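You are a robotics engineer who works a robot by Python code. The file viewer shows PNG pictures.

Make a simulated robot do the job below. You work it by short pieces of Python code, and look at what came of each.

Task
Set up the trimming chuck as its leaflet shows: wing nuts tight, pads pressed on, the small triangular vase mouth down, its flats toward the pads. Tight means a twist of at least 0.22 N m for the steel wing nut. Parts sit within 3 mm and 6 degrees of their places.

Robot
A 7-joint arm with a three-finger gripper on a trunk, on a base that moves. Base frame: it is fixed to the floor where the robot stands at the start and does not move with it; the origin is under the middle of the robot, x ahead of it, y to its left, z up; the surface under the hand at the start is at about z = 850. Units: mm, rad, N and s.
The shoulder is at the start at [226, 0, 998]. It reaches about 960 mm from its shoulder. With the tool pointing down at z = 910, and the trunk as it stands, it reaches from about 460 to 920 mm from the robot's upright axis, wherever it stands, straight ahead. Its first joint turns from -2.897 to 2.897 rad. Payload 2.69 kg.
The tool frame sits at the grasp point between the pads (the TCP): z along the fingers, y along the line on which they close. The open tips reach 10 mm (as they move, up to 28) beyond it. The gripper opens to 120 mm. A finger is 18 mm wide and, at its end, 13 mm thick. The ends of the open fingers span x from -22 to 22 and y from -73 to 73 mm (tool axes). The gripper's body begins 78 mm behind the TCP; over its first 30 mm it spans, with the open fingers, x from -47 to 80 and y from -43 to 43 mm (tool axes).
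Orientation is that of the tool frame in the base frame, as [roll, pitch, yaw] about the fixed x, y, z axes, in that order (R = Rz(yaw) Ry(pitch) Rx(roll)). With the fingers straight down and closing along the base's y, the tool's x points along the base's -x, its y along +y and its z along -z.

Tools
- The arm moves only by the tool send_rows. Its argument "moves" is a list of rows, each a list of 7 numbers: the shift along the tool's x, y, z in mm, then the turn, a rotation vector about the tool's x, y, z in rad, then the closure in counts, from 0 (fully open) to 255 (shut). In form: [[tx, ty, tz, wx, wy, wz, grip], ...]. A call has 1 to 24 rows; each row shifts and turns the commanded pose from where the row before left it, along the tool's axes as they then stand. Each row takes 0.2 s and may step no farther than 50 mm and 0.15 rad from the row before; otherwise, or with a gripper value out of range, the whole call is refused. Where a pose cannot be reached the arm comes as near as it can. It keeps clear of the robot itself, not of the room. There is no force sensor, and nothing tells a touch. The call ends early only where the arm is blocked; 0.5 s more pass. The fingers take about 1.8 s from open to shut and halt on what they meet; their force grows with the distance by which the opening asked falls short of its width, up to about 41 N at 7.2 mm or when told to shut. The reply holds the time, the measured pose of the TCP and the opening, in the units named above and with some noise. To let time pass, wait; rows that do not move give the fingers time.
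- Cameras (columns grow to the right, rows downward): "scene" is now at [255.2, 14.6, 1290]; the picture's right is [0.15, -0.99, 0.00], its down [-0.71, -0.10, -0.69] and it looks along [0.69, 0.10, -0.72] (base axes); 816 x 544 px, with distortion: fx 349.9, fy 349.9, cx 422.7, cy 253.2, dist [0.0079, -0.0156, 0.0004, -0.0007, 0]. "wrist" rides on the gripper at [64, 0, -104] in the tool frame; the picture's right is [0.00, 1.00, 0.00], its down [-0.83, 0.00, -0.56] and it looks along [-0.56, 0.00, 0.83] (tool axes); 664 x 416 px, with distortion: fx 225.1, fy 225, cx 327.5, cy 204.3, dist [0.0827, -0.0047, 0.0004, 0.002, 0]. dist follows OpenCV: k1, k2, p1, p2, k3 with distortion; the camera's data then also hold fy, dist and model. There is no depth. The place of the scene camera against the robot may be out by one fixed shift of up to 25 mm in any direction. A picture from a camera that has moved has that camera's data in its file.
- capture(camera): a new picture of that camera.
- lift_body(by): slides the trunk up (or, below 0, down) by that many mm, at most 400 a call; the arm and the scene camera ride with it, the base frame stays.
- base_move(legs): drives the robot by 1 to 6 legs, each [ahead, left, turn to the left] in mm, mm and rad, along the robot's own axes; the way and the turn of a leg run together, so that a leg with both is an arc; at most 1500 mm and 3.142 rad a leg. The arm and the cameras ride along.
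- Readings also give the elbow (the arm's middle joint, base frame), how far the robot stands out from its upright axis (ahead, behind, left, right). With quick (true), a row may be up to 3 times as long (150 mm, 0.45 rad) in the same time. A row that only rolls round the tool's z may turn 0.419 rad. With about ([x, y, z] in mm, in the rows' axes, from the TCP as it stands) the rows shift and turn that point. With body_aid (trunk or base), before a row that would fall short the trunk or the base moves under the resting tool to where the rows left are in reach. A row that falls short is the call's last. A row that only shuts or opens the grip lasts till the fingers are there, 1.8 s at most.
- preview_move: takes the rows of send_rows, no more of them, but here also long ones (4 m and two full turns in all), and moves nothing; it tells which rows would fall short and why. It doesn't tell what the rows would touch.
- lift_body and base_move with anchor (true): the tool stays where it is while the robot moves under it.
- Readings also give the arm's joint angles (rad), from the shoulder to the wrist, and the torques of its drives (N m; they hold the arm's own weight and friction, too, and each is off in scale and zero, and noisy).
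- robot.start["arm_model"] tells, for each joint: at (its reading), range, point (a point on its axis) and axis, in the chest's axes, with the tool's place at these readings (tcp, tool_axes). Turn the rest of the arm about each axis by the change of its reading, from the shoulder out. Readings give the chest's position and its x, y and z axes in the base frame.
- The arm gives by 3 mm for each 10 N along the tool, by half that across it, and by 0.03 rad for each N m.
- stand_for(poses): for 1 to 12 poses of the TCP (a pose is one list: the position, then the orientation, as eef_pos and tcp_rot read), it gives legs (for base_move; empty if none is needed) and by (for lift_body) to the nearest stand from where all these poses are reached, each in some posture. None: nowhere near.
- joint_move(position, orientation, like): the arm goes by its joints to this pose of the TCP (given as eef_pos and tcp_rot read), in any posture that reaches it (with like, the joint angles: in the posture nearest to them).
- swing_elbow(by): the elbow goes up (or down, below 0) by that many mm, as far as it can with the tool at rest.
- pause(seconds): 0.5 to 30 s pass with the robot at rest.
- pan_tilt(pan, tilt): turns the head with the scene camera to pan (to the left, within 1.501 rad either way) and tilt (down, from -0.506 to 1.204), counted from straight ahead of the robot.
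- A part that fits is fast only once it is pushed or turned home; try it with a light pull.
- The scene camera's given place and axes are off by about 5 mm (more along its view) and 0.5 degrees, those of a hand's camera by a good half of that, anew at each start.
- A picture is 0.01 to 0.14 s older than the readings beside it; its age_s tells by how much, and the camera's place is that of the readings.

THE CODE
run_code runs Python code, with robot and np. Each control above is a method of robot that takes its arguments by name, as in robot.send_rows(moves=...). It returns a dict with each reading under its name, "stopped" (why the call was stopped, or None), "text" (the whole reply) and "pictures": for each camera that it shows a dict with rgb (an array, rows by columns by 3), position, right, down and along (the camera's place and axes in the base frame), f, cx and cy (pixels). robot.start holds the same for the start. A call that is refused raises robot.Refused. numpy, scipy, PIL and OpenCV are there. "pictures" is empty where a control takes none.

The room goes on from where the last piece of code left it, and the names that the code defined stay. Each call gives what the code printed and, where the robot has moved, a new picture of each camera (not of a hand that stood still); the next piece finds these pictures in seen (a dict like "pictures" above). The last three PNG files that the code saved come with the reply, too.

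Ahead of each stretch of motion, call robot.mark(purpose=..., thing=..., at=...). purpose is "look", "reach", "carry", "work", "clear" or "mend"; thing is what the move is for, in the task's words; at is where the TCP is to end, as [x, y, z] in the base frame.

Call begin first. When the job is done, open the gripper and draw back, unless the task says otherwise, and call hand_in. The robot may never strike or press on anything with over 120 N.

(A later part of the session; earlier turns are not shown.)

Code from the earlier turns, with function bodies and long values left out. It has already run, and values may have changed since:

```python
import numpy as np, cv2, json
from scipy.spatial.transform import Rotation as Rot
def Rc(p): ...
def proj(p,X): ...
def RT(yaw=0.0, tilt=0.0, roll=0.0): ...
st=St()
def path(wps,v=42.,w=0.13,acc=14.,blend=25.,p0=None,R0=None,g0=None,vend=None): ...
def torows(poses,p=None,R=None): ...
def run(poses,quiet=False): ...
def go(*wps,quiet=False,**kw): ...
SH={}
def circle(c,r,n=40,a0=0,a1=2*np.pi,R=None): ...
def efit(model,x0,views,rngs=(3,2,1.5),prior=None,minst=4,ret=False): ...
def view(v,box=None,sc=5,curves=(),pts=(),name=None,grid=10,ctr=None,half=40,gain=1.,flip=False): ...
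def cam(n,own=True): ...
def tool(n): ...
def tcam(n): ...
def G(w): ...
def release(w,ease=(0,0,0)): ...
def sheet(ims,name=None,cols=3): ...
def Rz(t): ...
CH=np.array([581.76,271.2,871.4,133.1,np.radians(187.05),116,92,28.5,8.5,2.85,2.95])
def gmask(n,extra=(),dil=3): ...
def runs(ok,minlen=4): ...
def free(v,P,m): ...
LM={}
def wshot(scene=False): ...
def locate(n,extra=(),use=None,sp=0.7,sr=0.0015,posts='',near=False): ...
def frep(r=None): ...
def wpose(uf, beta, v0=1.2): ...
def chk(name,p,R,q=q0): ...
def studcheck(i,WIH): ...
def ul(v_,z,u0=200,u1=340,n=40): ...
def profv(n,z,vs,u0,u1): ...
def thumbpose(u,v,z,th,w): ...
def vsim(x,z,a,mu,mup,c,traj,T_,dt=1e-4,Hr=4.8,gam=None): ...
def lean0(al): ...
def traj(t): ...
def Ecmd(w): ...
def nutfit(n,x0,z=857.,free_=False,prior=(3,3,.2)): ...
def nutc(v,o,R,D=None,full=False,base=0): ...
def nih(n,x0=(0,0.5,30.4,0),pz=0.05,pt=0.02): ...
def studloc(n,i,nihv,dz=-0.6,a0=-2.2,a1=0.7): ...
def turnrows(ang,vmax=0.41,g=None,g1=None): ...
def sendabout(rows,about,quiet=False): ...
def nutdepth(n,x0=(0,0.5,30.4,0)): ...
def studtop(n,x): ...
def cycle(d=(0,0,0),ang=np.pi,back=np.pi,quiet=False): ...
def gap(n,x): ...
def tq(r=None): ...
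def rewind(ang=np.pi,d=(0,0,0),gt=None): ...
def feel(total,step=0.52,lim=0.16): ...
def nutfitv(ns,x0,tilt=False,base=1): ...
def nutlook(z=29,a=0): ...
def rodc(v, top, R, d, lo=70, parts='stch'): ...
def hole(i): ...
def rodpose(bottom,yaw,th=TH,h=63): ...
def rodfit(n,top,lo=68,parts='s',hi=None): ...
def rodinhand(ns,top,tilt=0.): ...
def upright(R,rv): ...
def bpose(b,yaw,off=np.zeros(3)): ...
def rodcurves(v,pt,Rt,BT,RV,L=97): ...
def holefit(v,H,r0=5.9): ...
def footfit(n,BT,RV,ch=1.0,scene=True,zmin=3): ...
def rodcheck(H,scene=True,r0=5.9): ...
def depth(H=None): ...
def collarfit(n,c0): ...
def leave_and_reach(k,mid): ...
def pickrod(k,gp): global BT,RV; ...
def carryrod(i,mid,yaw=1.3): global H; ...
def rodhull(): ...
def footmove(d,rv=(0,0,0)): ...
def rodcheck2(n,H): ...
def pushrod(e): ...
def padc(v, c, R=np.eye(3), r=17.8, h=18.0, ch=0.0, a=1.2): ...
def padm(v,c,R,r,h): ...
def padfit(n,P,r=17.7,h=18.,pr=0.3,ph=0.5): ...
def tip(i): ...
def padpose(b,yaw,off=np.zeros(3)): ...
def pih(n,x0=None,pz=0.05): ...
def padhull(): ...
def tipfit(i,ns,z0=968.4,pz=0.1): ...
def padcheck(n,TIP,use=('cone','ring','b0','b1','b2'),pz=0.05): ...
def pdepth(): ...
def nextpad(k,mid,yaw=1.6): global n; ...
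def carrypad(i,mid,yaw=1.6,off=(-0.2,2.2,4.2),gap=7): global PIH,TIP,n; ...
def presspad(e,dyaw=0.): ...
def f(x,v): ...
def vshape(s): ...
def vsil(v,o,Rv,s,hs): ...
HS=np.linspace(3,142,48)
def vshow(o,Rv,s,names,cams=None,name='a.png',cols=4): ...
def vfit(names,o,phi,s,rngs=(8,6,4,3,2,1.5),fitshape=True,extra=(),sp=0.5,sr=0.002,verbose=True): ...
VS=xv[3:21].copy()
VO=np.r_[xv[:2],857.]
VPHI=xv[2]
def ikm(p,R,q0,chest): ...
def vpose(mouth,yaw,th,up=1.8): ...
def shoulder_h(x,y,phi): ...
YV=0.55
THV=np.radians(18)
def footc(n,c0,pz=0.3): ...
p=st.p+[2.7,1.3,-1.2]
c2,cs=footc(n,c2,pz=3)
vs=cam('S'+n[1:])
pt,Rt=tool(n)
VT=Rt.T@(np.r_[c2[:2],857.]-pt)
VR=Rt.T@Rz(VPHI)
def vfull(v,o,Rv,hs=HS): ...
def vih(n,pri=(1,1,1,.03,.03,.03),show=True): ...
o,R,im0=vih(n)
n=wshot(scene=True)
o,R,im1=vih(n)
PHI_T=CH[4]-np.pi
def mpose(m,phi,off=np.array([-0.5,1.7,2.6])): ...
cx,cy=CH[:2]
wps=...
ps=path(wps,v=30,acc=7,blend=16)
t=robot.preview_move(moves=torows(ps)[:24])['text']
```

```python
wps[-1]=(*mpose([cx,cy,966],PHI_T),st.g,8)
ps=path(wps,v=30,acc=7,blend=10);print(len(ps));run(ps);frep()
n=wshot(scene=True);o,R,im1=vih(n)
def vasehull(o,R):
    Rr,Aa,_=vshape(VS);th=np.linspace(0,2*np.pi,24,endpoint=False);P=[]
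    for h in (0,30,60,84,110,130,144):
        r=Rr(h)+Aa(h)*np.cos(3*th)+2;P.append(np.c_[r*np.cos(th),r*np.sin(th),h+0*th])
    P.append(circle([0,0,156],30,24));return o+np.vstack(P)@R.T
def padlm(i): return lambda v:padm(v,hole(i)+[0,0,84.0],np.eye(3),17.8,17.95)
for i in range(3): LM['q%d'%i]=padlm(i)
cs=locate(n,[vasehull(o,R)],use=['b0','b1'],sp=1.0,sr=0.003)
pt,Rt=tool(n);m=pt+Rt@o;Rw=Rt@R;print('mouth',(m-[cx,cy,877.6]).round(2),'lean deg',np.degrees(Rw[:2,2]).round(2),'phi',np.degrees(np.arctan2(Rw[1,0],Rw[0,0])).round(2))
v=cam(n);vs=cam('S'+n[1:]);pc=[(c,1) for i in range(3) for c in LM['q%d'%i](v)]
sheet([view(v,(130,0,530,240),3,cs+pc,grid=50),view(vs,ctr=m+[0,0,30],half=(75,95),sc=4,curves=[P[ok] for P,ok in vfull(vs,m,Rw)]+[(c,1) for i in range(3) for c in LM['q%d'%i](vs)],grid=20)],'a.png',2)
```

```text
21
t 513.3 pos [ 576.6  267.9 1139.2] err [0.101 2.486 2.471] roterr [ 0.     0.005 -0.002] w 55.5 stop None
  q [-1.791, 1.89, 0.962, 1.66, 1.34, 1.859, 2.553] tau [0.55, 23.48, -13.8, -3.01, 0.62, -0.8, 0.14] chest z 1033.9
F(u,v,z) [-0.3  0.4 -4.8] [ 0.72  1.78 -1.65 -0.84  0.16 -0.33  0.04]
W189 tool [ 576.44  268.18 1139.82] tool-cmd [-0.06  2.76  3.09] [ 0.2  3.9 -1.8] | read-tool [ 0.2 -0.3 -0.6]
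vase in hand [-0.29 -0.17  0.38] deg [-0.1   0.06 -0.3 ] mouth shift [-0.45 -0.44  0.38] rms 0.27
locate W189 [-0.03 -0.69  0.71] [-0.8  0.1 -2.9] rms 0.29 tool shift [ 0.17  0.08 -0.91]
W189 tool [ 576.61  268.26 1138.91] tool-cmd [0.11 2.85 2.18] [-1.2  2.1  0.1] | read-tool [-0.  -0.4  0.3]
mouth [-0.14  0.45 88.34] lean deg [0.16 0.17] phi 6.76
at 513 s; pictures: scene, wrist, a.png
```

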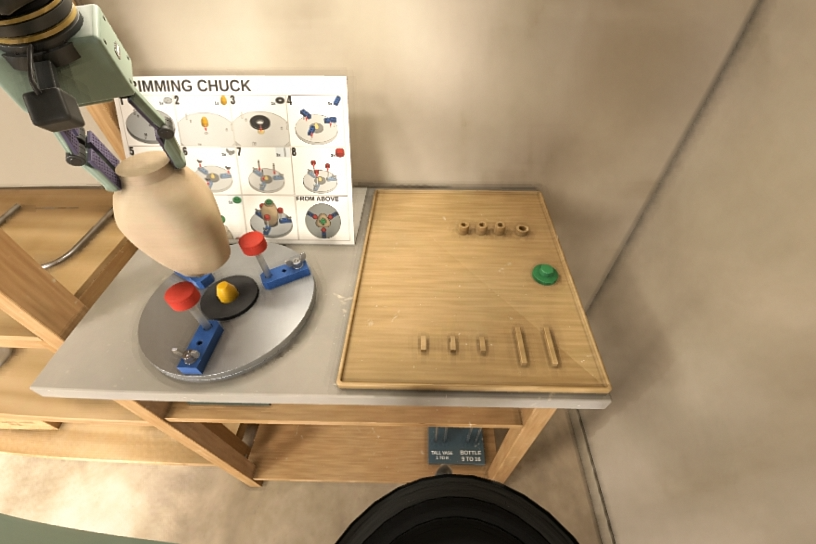

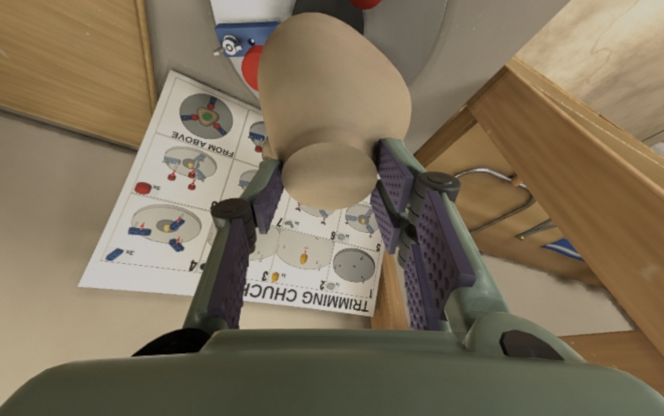

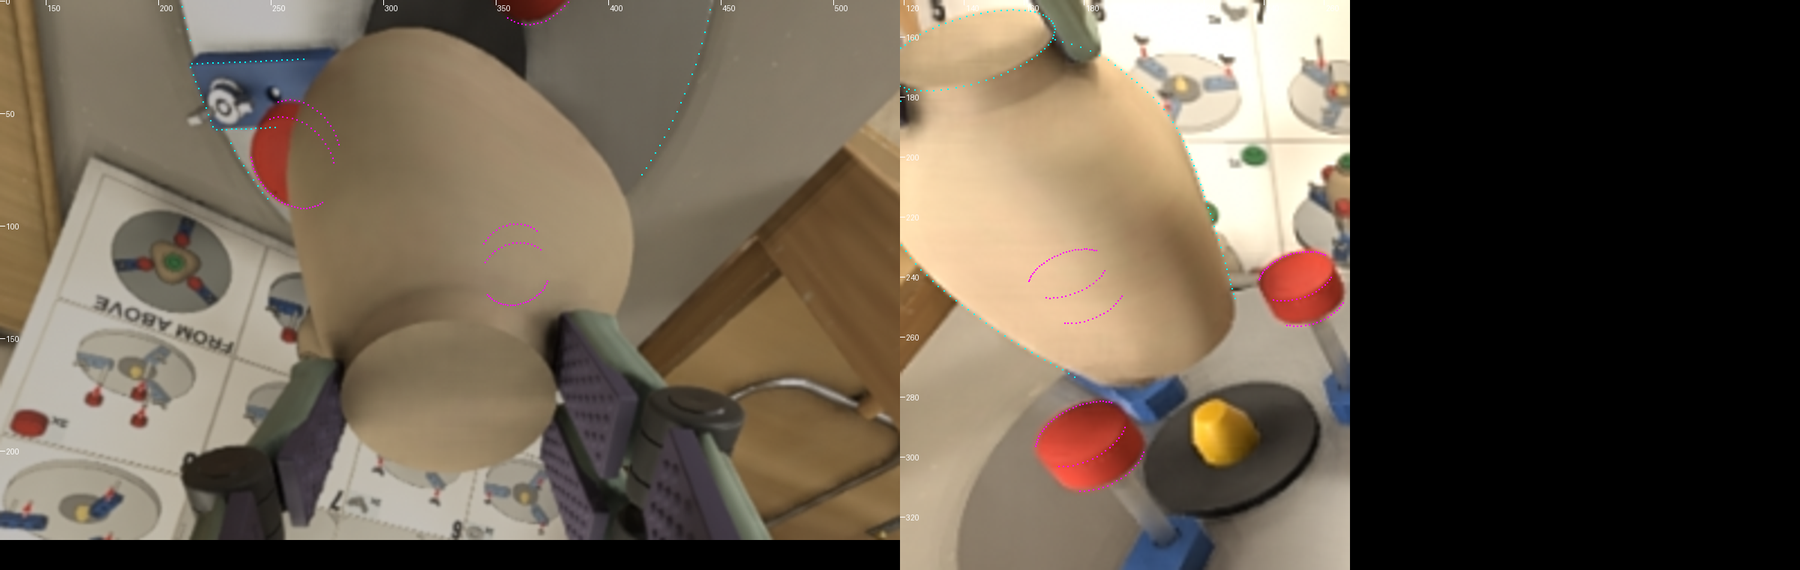

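```python
def vcheck(use=('b0','b1','q0')):
    global n
    frep();n=wshot(scene=True);o,R,im1=vih(n,pri=(.5,.5,.5,.005,.005,.01))
    cs=locate(n,[vasehull(o,R)],use=list(use),sp=1.0,sr=0.003)
    pt,Rt=tool(n);m=pt+Rt@o;Rw=Rt@R;print('mouth',(m-[cx,cy,877.6]).round(2),'belly',(m+Rw[:,2]*84-[cx,cy,0])[:2].round(2),'lean deg',np.degrees(Rw[:2,2]).round(2),'phi',np.degrees(np.arctan2(Rw[1,0],Rw[0,0])).round(2))
    v=cam(n);vs=cam('S'+n[1:]);pc=[(c,1) for i in range(2) for c in LM['q%d'%i](v)]
    sheet([view(v,(160,0,500,200),2.8,cs+pc,grid=50),view(vs,ctr=m+[0,0,70],half=(75,85),sc=5,curves=[P[ok] for P,ok in vfull(vs,m,Rw)]+[circle(m,37.7,60,R=Rw)]+[(c,1) for i in range(2) for c in LM['q%d'%i](vs)],grid=20)],'a.png',2);return m,Rw
go((st.p+[0,-0.5,-57],st.R,st.g),v=13,acc=5)
m,Rw=vcheck()
```

```text
t 515.3 pos [ 576.9  267.  1083.2] err [0.401 2.086 3.471] roterr [ 0.     0.005 -0.002] w 55.5 stop None
  q [-1.864, 1.855, 1.059, 1.791, 1.344, 1.731, 2.527] tau [0.04, 23.42, -15.17, -3.03, 0.73, -0.69, 0.08] chest z 1032.6
F(u,v,z) [ 0.7  0.4 -6.6] [ 0.21  2.41 -2.35 -0.54  0.24 -0.23 -0.02]
W190 tool [ 576.4   267.79 1082.62] tool-cmd [-0.1   2.88  2.89] [-1.1  5.  -1.7] | read-tool [ 0.5 -0.8  0.6]
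vase in hand [-0.2  -0.11  0.2 ] deg [-0.1   0.09 -0.14] mouth shift [-0.45 -0.4   0.2 ] rms 0.32
locate W190 [ 0.74 -0.05  0.48] [-0.6 -4.1  0. ] rms 0.29 tool shift [ 0.19  0.43 -0.29]
W190 tool [ 576.59  268.22 1082.33] tool-cmd [0.09 3.31 2.61] [-2.8  3.1 -4.9] | read-tool [ 0.3 -1.2  0.9]
mouth [-0.34  0.14 31.58] belly [0.04 0.55] lean deg [0.26 0.28] phi 6.62
at 515 s; pictures: scene, wrist, a.png
```

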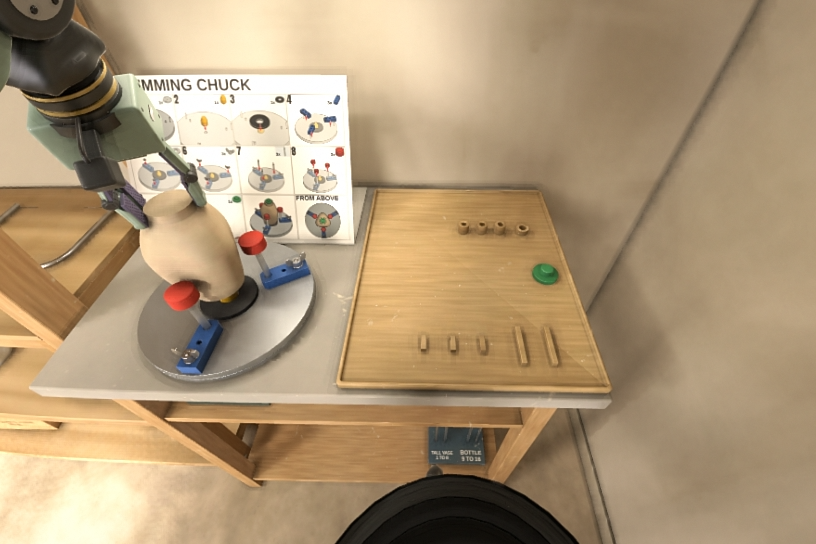

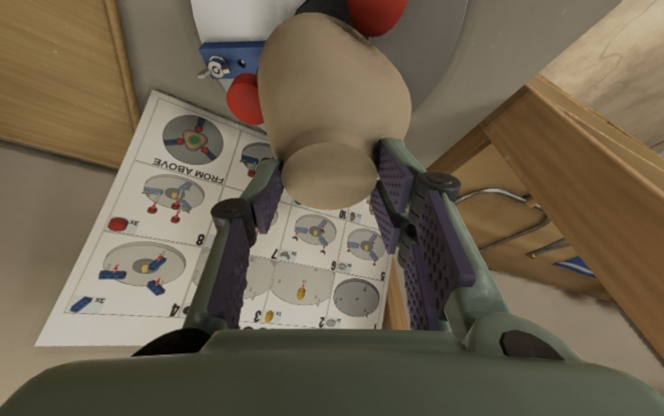

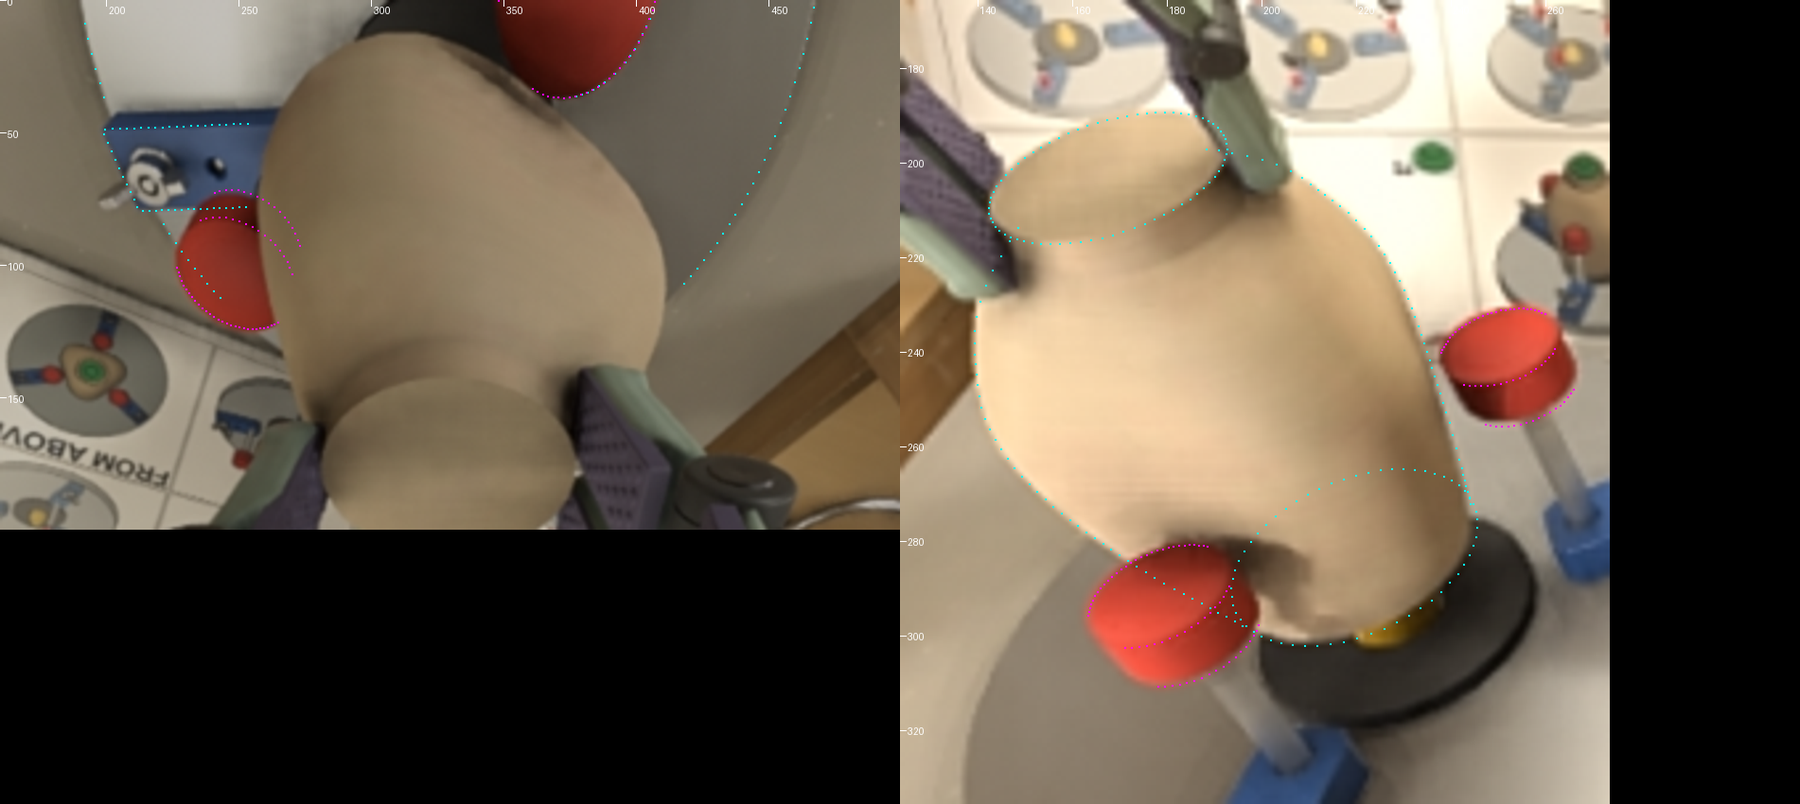

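```python
go((st.p+[0.1,-0.3,-27],st.R,st.g),v=7,acc=4)
m,Rw=vcheck()
```

```text
t 516.8 pos [ 576.5  266.6 1055.8] err [-0.099  1.986  3.071] roterr [ 0.     0.005 -0.002] w 55.5 stop None
  q [-1.876, 1.817, 1.091, 1.847, 1.377, 1.698, 2.508] tau [-0.63, 22.73, -15.15, -2.89, 0.8, -0.81, 0.11] chest z 1032.6
F(u,v,z) [ 0.3 -0.3 -5.7] [-0.46  1.77 -2.11 -0.62  0.3  -0.36  0.01]
W191 tool [ 576.84  266.84 1055.9 ] tool-cmd [0.24 2.23 3.17] [-0.   4.1 -2. ] | read-tool [-0.3 -0.2 -0.1]
vase in hand [-0.16 -0.12  0.15] deg [-0.09  0.12  0.09] mouth shift [-0.5  -0.37  0.15] rms 0.26
locate W191 [ 0.31 -0.46  0.26] [-0.3 -4.1 -0. ] rms 0.38 tool shift [ 0.05 -0.17 -0.5 ]
W191 tool [ 576.89  266.67 1055.4 ] tool-cmd [0.29 2.06 2.67] [-2.   2.5 -5.2] | read-tool [-0.4 -0.1  0.4]
mouth [ 0.04 -1.24  4.61] belly [ 0.41 -0.92] lean deg [0.25 0.22] phi 6.84
at 517 s; pictures: scene, wrist, a.png
```

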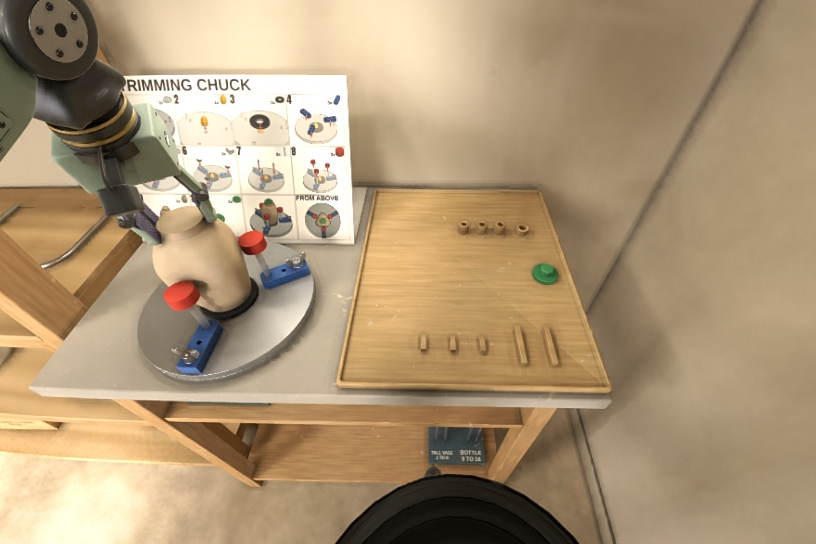

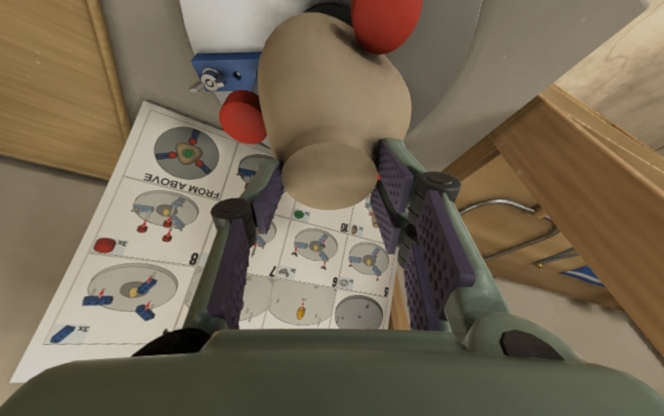

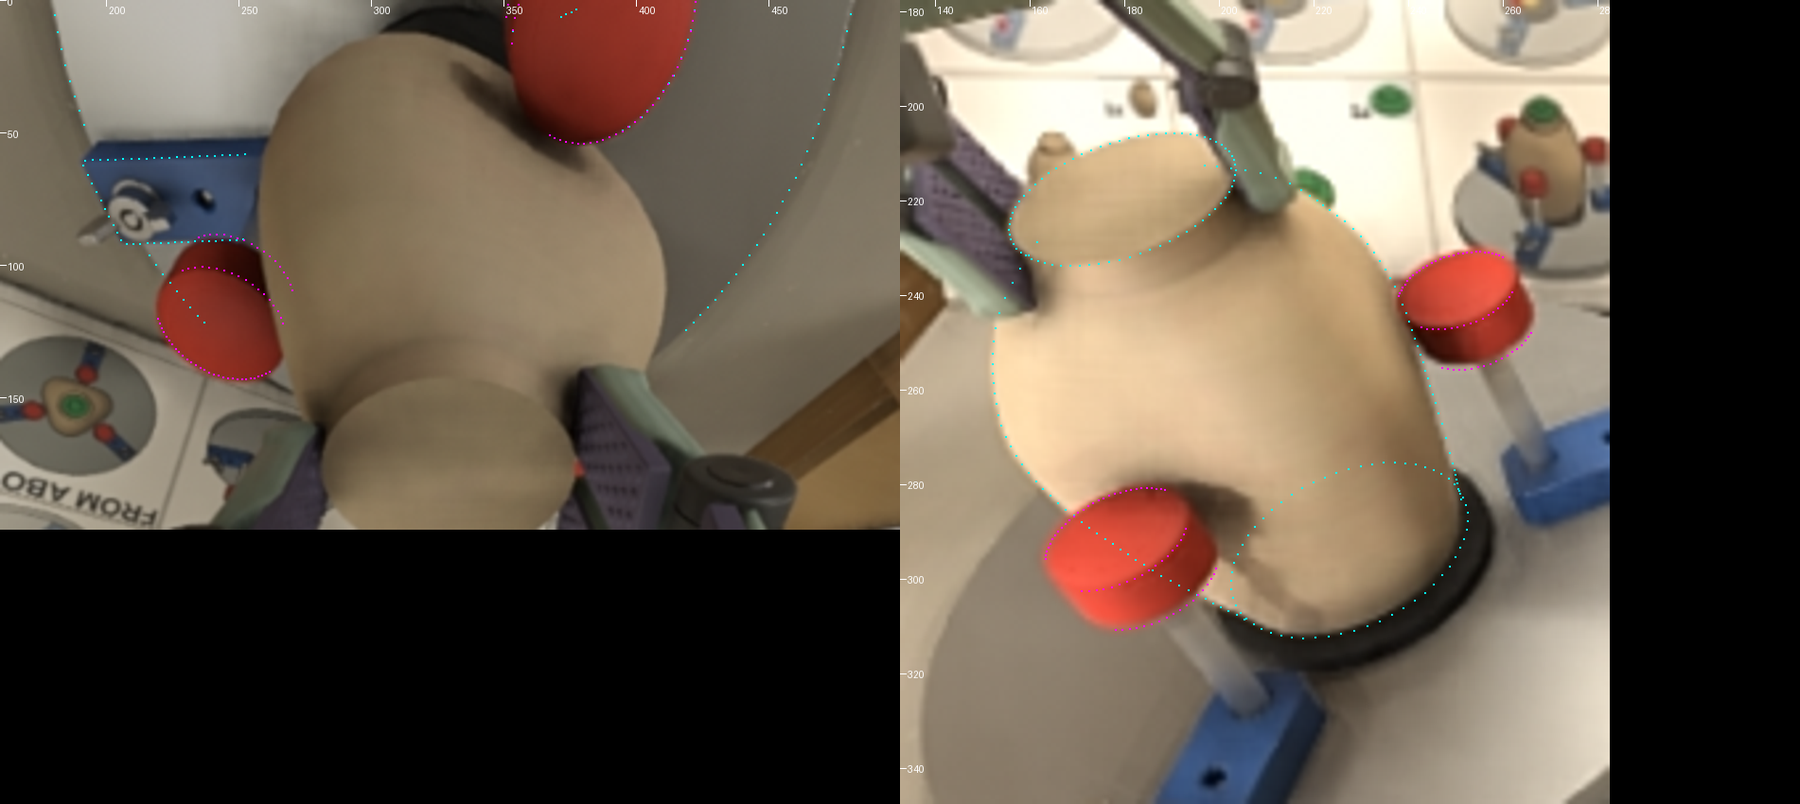

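```python
p=st.p+[-0.15,0.95,-1.5]
go((p,st.R,st.g),(p+[0,0,-5.8],st.R,st.g),v=2.5,acc=2.5,blend=0.5)
m,Rw=vcheck()
```

```text
t 517.9 pos [ 575.5  268.  1052.1] err [-0.949  2.436  6.671] roterr [-0.002 -0.001  0.001] w 55.5 stop None
  q [-1.883, 1.808, 1.094, 1.854, 1.384, 1.691, 2.508] tau [0.44, 20.67, -11.34, -2.31, -0.22, 0.23, 0.17] chest z 1032.8
F(u,v,z) [1.9 1.8 3.2] [ 0.61 -0.31  1.75 -0.12 -0.72  0.7   0.07]
W192 tool [ 575.43  267.92 1052.17] tool-cmd [-1.02  2.36  6.74] [-1.3 -2.  -0.9] | read-tool [ 0.1  0.1 -0.1]
vase in hand [-0.17 -0.1   0.14] deg [-0.13  0.1   0.08] mouth shift [-0.43 -0.45  0.14] rms 0.27
locate W192 [0.17 0.14 0.4 ] [-0.  -3.   2.4] rms 0.35 tool shift [ 0.44  0.08 -0.13]
W192 tool [ 575.87  268.   1052.03] tool-cmd [-0.58  2.44  6.6 ] [-1.2 -2.  -4.7] | read-tool [-0.4  0.   0.1]
mouth [-0.15  0.14  1.25] belly [-0.2   0.45] lean deg [-0.03  0.21] phi 6.86
at 518 s; pictures: scene, wrist, a.png
```

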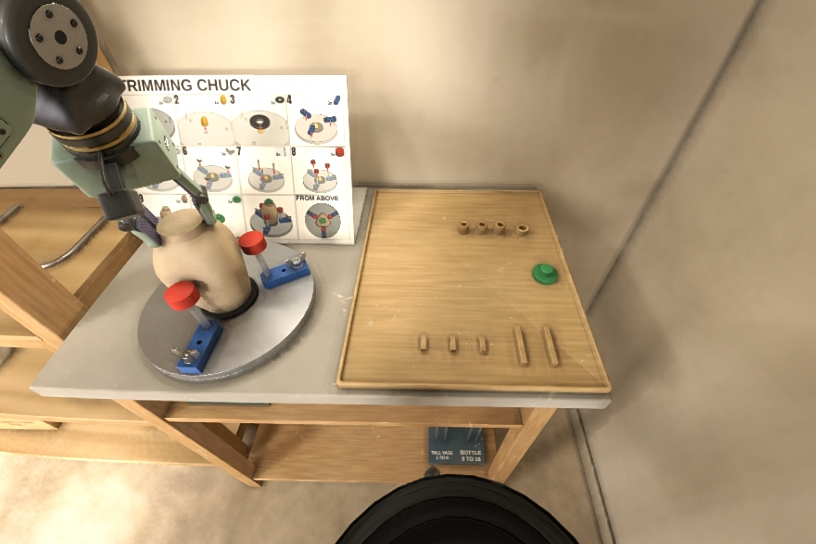

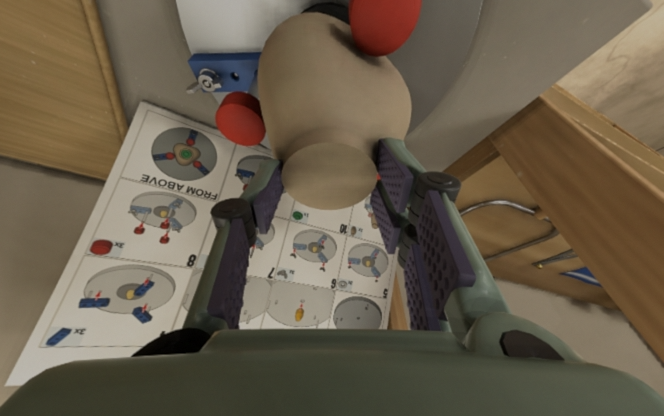

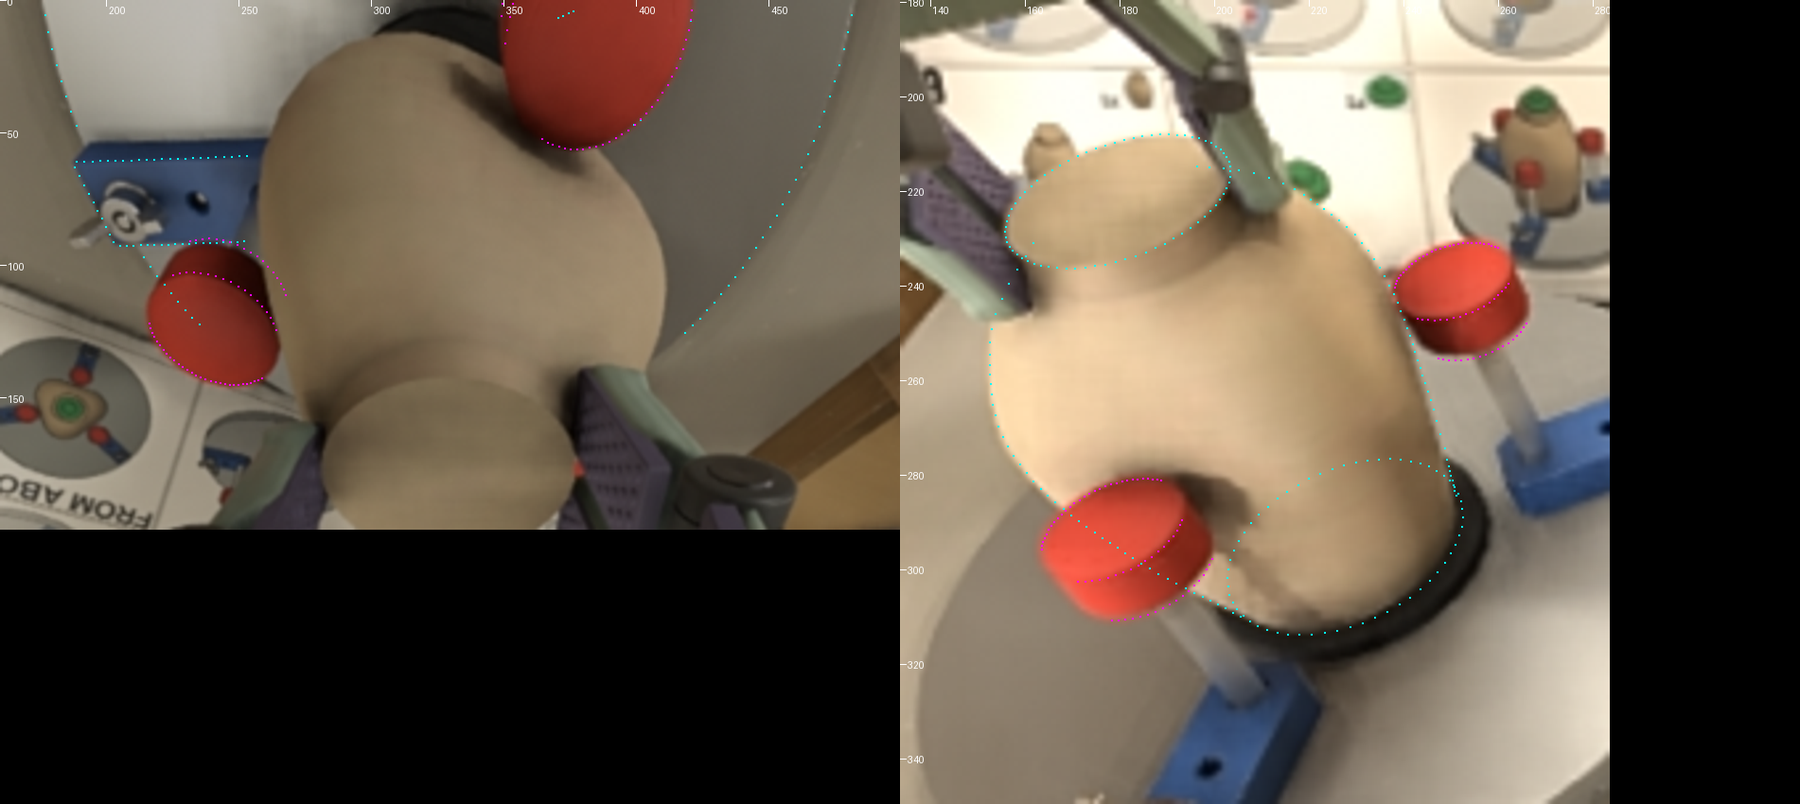

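```python
C0=np.array([715.5,-247.3,857.]);good=[]
for k in SH:
    if k[0]!='W': continue
    try: v=cam(k)
    except Exception: continue
    P=circle(C0+[0,0,8],25,12);c=(P-v['position'])@Rc(v)
    if (c[:,2]<20).any(): continue
    try: ok=free(v,P,gmask(k))
    except Exception: continue
    if ok.mean()>0.9: good.append((k,round(float(np.linalg.norm(v['position']-C0)))))
print(good)
ims=[]
for k in [g[0] for g in sorted(good,key=lambda g:g[1])[:5]]+['S192']:
    v=cam(k);uv=proj(v,np.vstack([circle(C0,25,20),circle(C0+[0,0,20],12,20)]));x0,y0=np.maximum(uv.min(0)-8,0);x1,y1=uv.max(0)+8;sc=min(590/(x1-x0),590/(y1-y0))
    ims.append(view(v,(int(x0),int(y0),int(x1),int(y1)),sc,grid=10,gain=1.4 if k[0]=='W' else 1))
sheet(ims,'a.png',3)
for yaw in (0.6,0.8,1.0,1.2):
    o=[]
    for z in (1075,1100,1115,1130):
        P=[(st.p+[0,0,40],st.R,G(70)),(np.array([690,-50,1060.]),RT(yaw),G(40)),(np.array([715,-247,893.]),RT(yaw),G(40)),(np.array([700,-150,1000.]),RT(yaw),G(40)),(np.array([630,130,z-3.]),RT(yaw),G(40)),(np.array([582,269,z-3.]),RT(yaw),G(40))]
        t=robot.preview_move(moves=torows(P))['text'];o.append('ok' if t.startswith('every') else t[18:85])
    print(yaw,o)
```

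```text
[('W0', 451), ('W3', 258), ('W20', 185), ('W21', 144), ('W81', 254), ('W82', 263), ('W83', 197)]
0.6 ['ok', 'ok', "row 6 (row 6: the arm would meet the robot's body; short by 96.0 mm", "row 5, 6 (row 5: the arm would meet the robot's body; short by 18.0"]
0.8 ['ok', 'ok', "row 6 (row 6: the arm would meet the robot's body; short by 96.0 mm", "row 5, 6 (row 5: the arm would meet the robot's body; short by 18.0"]
1.0 ['ok', 'ok', "row 6 (row 6: the arm would meet the robot's body; short by 96.0 mm", "row 5, 6 (row 5: the arm would meet the robot's body; short by 18.0"]
1.2 ['ok', 'ok', "row 6 (row 6: the arm would meet the robot's body; short by 98.0 mm", "row 5, 6 (row 5: the arm would meet the robot's body; short by 18.0"]
at 518 s; pictures: scene, wrist, a.png
```

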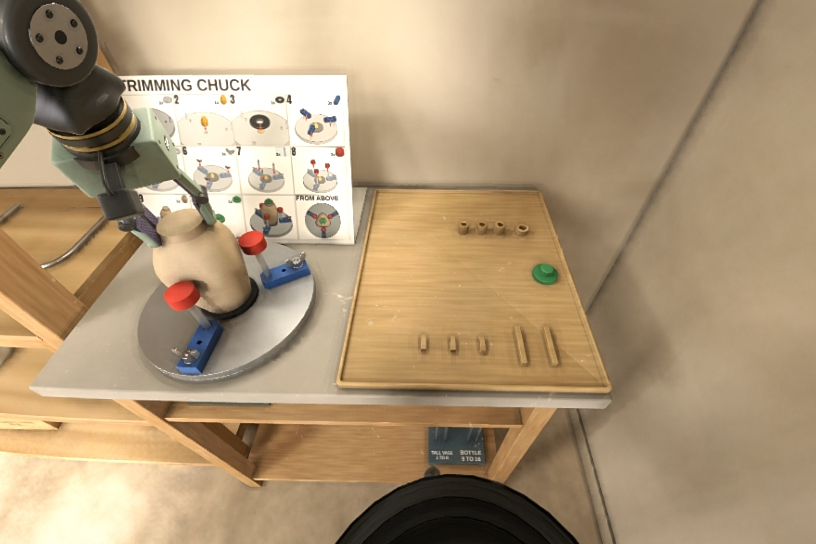

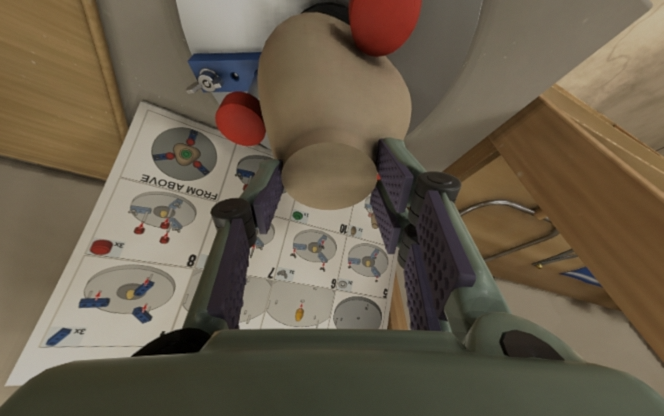

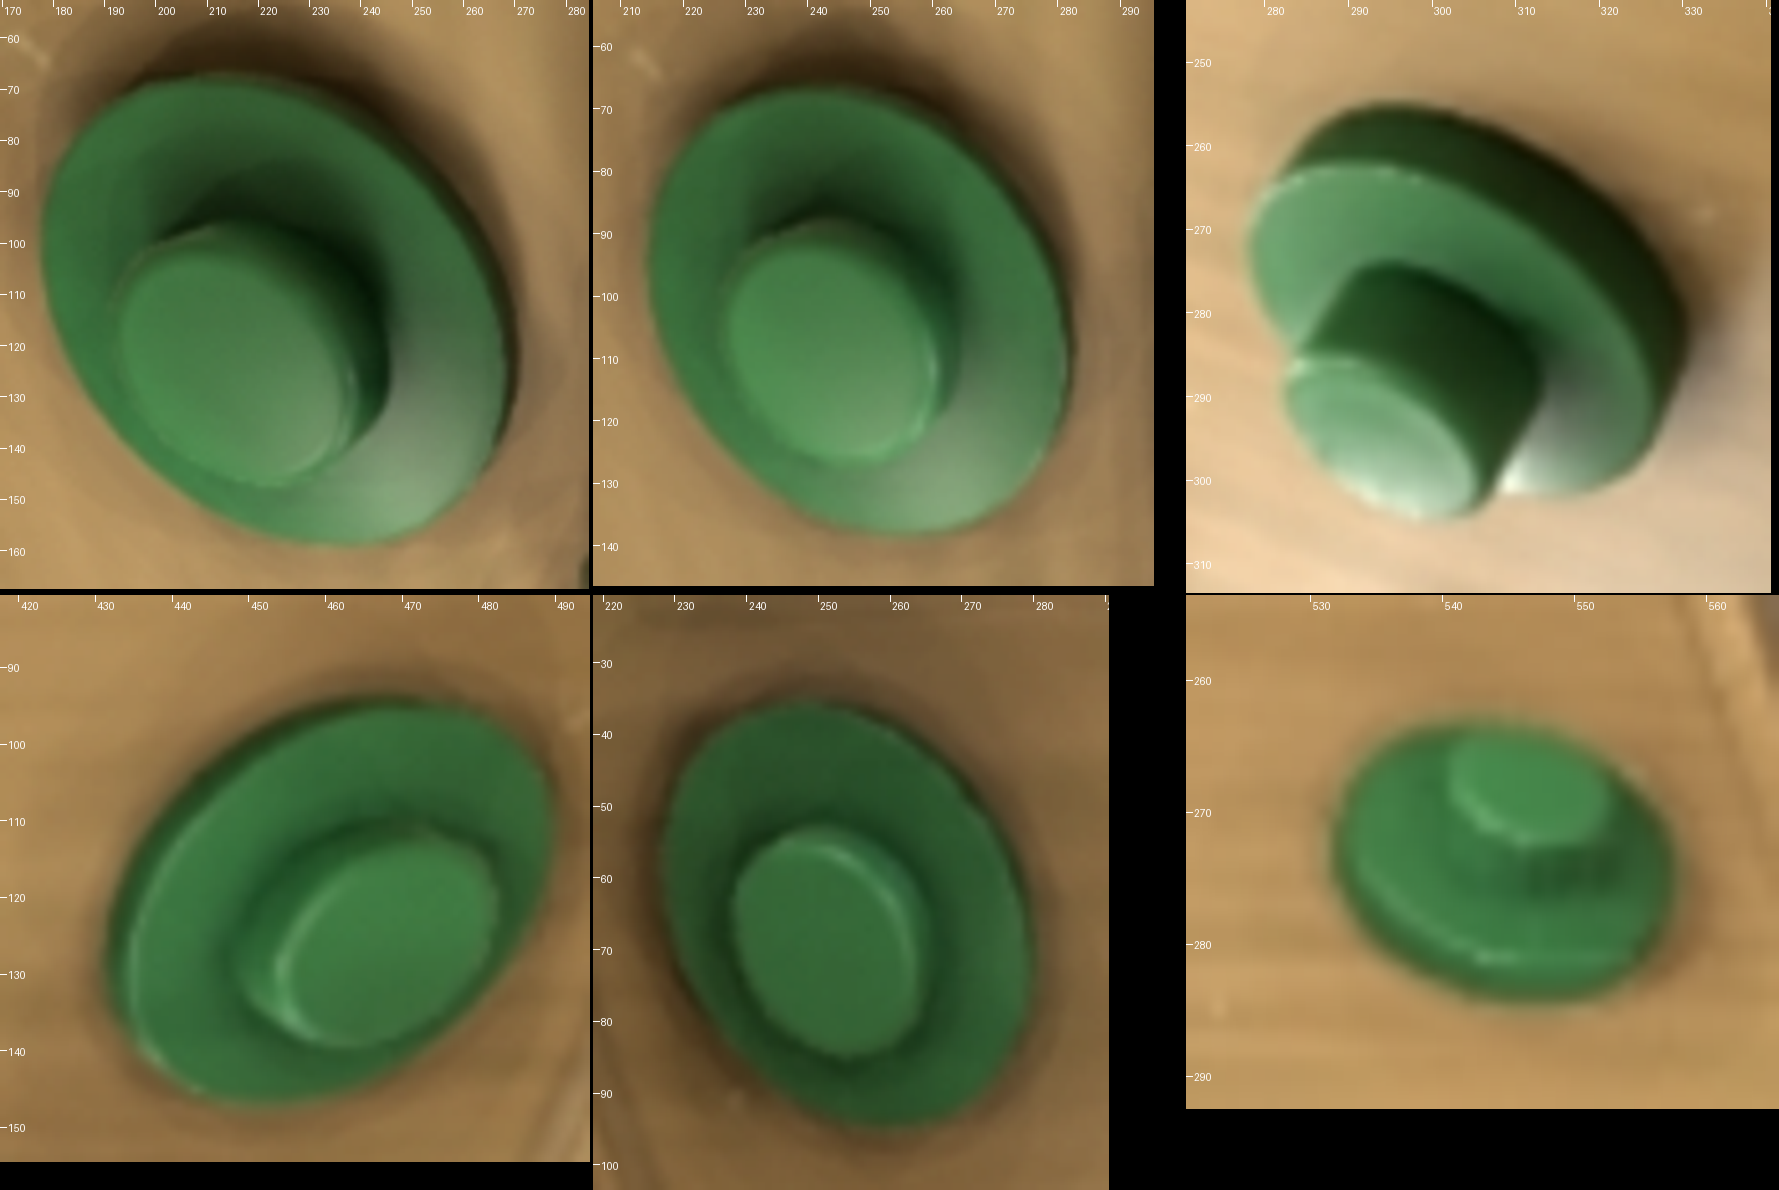

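```python
def capm(v,b,R,d):
    r1,h1,r2,h2=d;C=R.T@(v['position']-b);psi=np.arctan2(C[1],C[0]);up=R[:,2];el=np.arctan2(C[2],np.hypot(C[0],C[1]))
    out=[circle(b+up*h2,r2,20,psi+1.9,psi+2*np.pi-1.9,R)]
    if el>1.0: out.append(circle(b+up*h1,r1,30,psi+1.8,psi+2*np.pi-1.8,R))
    else: out+=[circle(b+up*h1,r1,8,psi+1.6,psi+2.2,R),circle(b+up*h1,r1,8,psi-2.2,psi-1.6,R)]
    out+=[circle(b+up*h1,r1,20,psi-1.0,psi+1.0,R),circle(b+up*h2,r2,14,psi-1.0,psi+1.0,R)]
    if el<1.15: out+=[circle(b,r1,20,psi-1.2,psi+1.2,R),circle(b+up*h1,r2,12,psi-1.0,psi+1.0,R)]
    return out
ks=['W20','W21','W83','W81','W82','W3'];vs_=[dict(cam(k),idx=i) for i,k in enumerate(ks)]
f=lambda x,v:[(c,None) for c in capm(v,np.array([x[0]+x[6+2*v['idx']],x[1]+x[7+2*v['idx']],857.]),np.eye(3),x[2:6])]
x,rms=efit(f,np.r_[715.5,-247.3,23,7,11.5,19.5,np.zeros(12)],vs_,(4,3,2,1.5),prior=[3,3,2,2,2,2]+[0.4]*12,minst=2);print(x.round(2),rms)
CD=x[2:6].copy();CAP=np.r_[x[:2],857.];ims=[]
for v in vs_:
    cs=[c for c,_ in f(x,v)];uv=proj(v,np.vstack(cs));x0,y0=np.maximum(uv.min(0)-8,0);x1,y1=uv.max(0)+8;sc=min(440/(x1-x0),440/(y1-y0))
    ims.append(view(v,(int(x0),int(y0),int(x1),int(y1)),sc,cs,grid=10,gain=1.4))
for k in ('S178','S192'):
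    v=cam(k);y,r_=efit(lambda y,v:[(c,None) for c in capm(v,np.r_[y,857.],np.eye(3),CD)],CAP[:2],[v],(2,1.5),minst=2);print(k,y.round(2),r_)
sheet(ims,'a.png',3)
```

```text
[ 715.66 -247.71   21.75    7.78   10.59   19.52    0.06    0.1    -0.18   -0.26   -0.32    0.03    0.17   -0.47    0.36    0.1    -0.06    0.37] 0.4924355775112678
S178 [ 714.91 -247.34] 0.46569144320477235
S192 [ 714.88 -247.16] 0.47999947216507255
at 518 s; pictures: a.png
```

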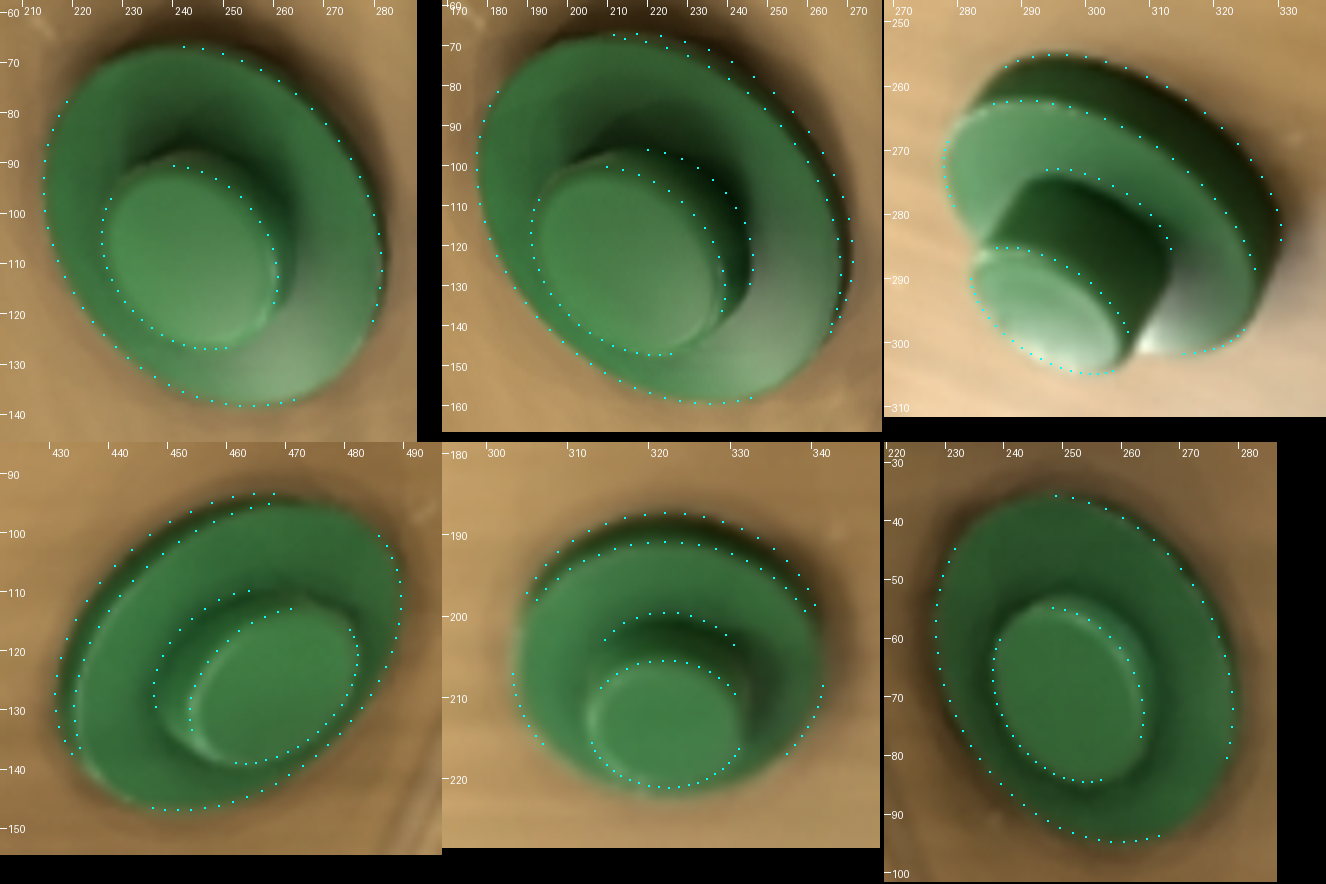

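```python
robot.mark(purpose='clear',thing='vase',at=[float(v) for v in st.p+[0,0,45]])
ps,p=release(70,(-0.3,0.3,1.0));run(ps);frep()
n=wshot(scene=True);nv=n
ZC=39.3;YC=0.8;Rc_=RT(YC);pg=CAP+[0,0,ZC];hov=pg+[0,0,32]-np.array([-0.6,1.6,3.5])
wps=[(st.p+[-4,-4,42],st.R,G(70)),([630,110,1080],RT(0.65,0.2),G(55)),([705,-200,985],RT(YC,0.02),G(38)),(hov+[0,0,22],Rc_,G(36)),(hov,Rc_,G(36),20)]
ps=path(wps,blend=22);print(len(ps));t=robot.preview_move(moves=torows(ps)[:24])['text'];print(t)
o,R,im1=vih(n,pri=(1,1,1,.005,.005,.01));sheet([im1],'a.png',1)
```

```text
t 518.8 pos [ 575.   268.9 1050.5] err [-1.149  3.036  4.071] roterr [-0.002 -0.001  0.001] w 70.2 stop None
  q [-1.883, 1.805, 1.096, 1.859, 1.388, 1.689, 2.506] tau [-0.08, 21.95, -13.11, -2.57, 0.41, -0.4, 0.11] chest z 1032.6
F(u,v,z) [ 0.6  0.4 -1.2] [ 0.09  0.98 -0.01 -0.39 -0.1   0.06  0.01]
W193 tool [ 575.49  268.4  1049.9 ] tool-cmd [-0.66  2.53  3.47] [-1.3 -1.1 -0.5] | read-tool [-0.5  0.5  0.6]
18
every row is in reach
vase in hand [0.17 0.27 2.29] deg [-0.22  0.22  0.02] mouth shift [-0.42 -0.34  2.29] rms 0.28
at 519 s; pictures: scene, wrist, a.png
```

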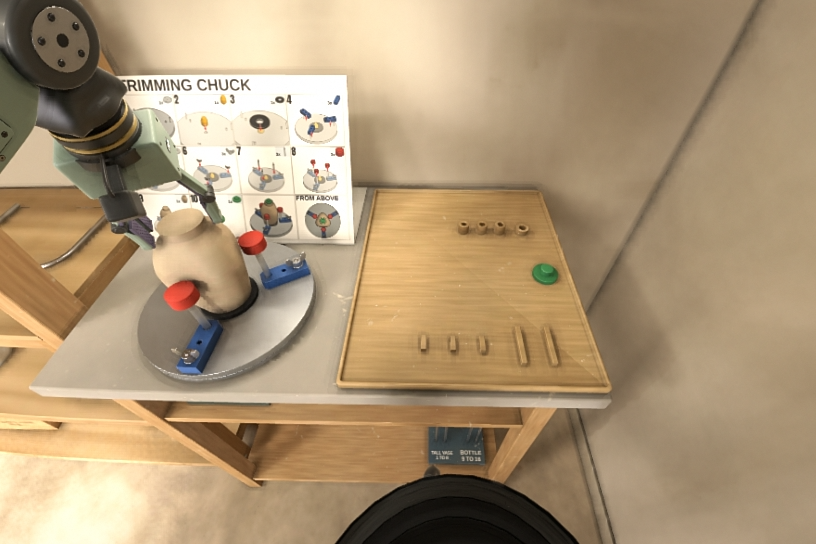

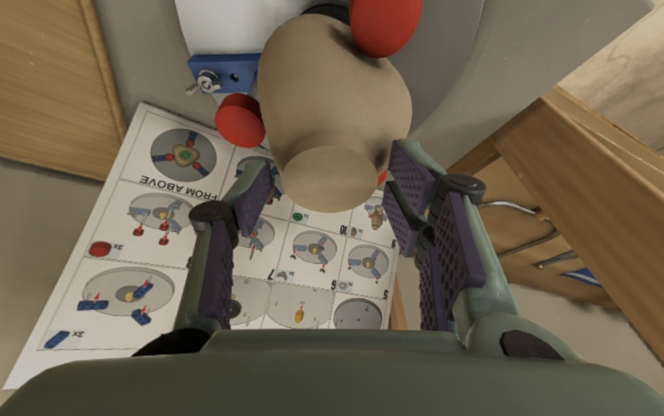

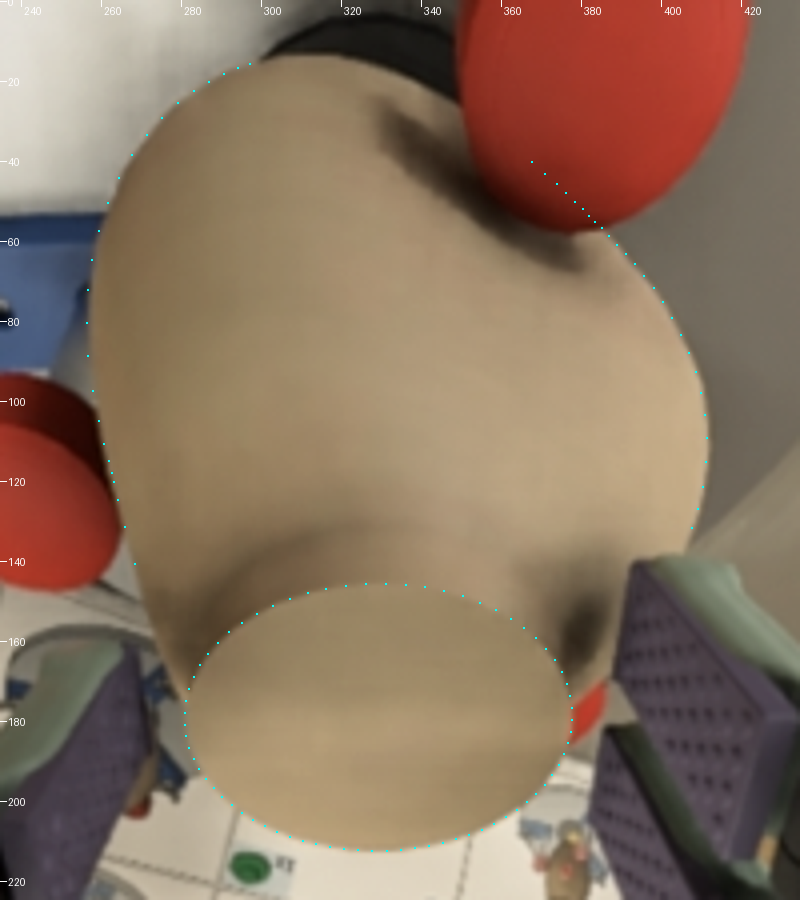

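```python
robot.mark(purpose='reach',thing='green cap',at=[float(v) for v in pg])
run(ps);frep();n=wshot(scene=True)
def capfit(n,b0):
    v=cam(n);m=gmask(n);sel=[(j,s_) for j,P in enumerate(capm(v,b0,np.eye(3),CD)) for s_ in runs(free(v,P,m),4)]
    def f(x,v): c=capm(v,np.r_[x,b0[2]],np.eye(3),CD);return [(c[j][s_],None) for j,s_ in sel]
    x,rms=efit(f,b0[:2],[v],(4,3,2,1.5),prior=[4,4],minst=2);b=np.r_[x,b0[2]];pt,Rt=tool(n);t=Rt.T@(b-pt);print('cap',b.round(2),round(rms,2),'in tool',t.round(2))
    return b,t,view(v,ctr=b+[0,0,10],half=50,sc=7,curves=[c for c,_ in f(x,v)],gain=1.3)
b,t,im1=capfit(n,CAP);sheet([im1],'a.png',1)
```

```text
t 522.9 pos [ 715.2 -246.5  927.4] err [-1.057  2.81   2.6  ] roterr [0.    0.    0.002] w 36.6 stop None
  q [-0.667, 1.881, 1.471, 1.836, 1.246, 1.585, 1.157] tau [-0.4, 21.05, -13.39, -2.45, -0.01, -0.03, 0.1] chest z 1033.7
F(u,v,z) [-0.4  0.1  0.5] [-0.23 -0.53 -0.09 -0.35  0.07 -0.08  0.02]
W194 tool [ 715.04 -246.59  927.25] tool-cmd [-1.22  2.72  2.45] [1.1 1.5 0.8] | read-tool [0.2 0.1 0.2]
cap [ 714.51 -247.91  857.  ] 0.65 in tool [ 1.3  -0.67 70.25]
at 523 s; pictures: scene, wrist, a.png
```

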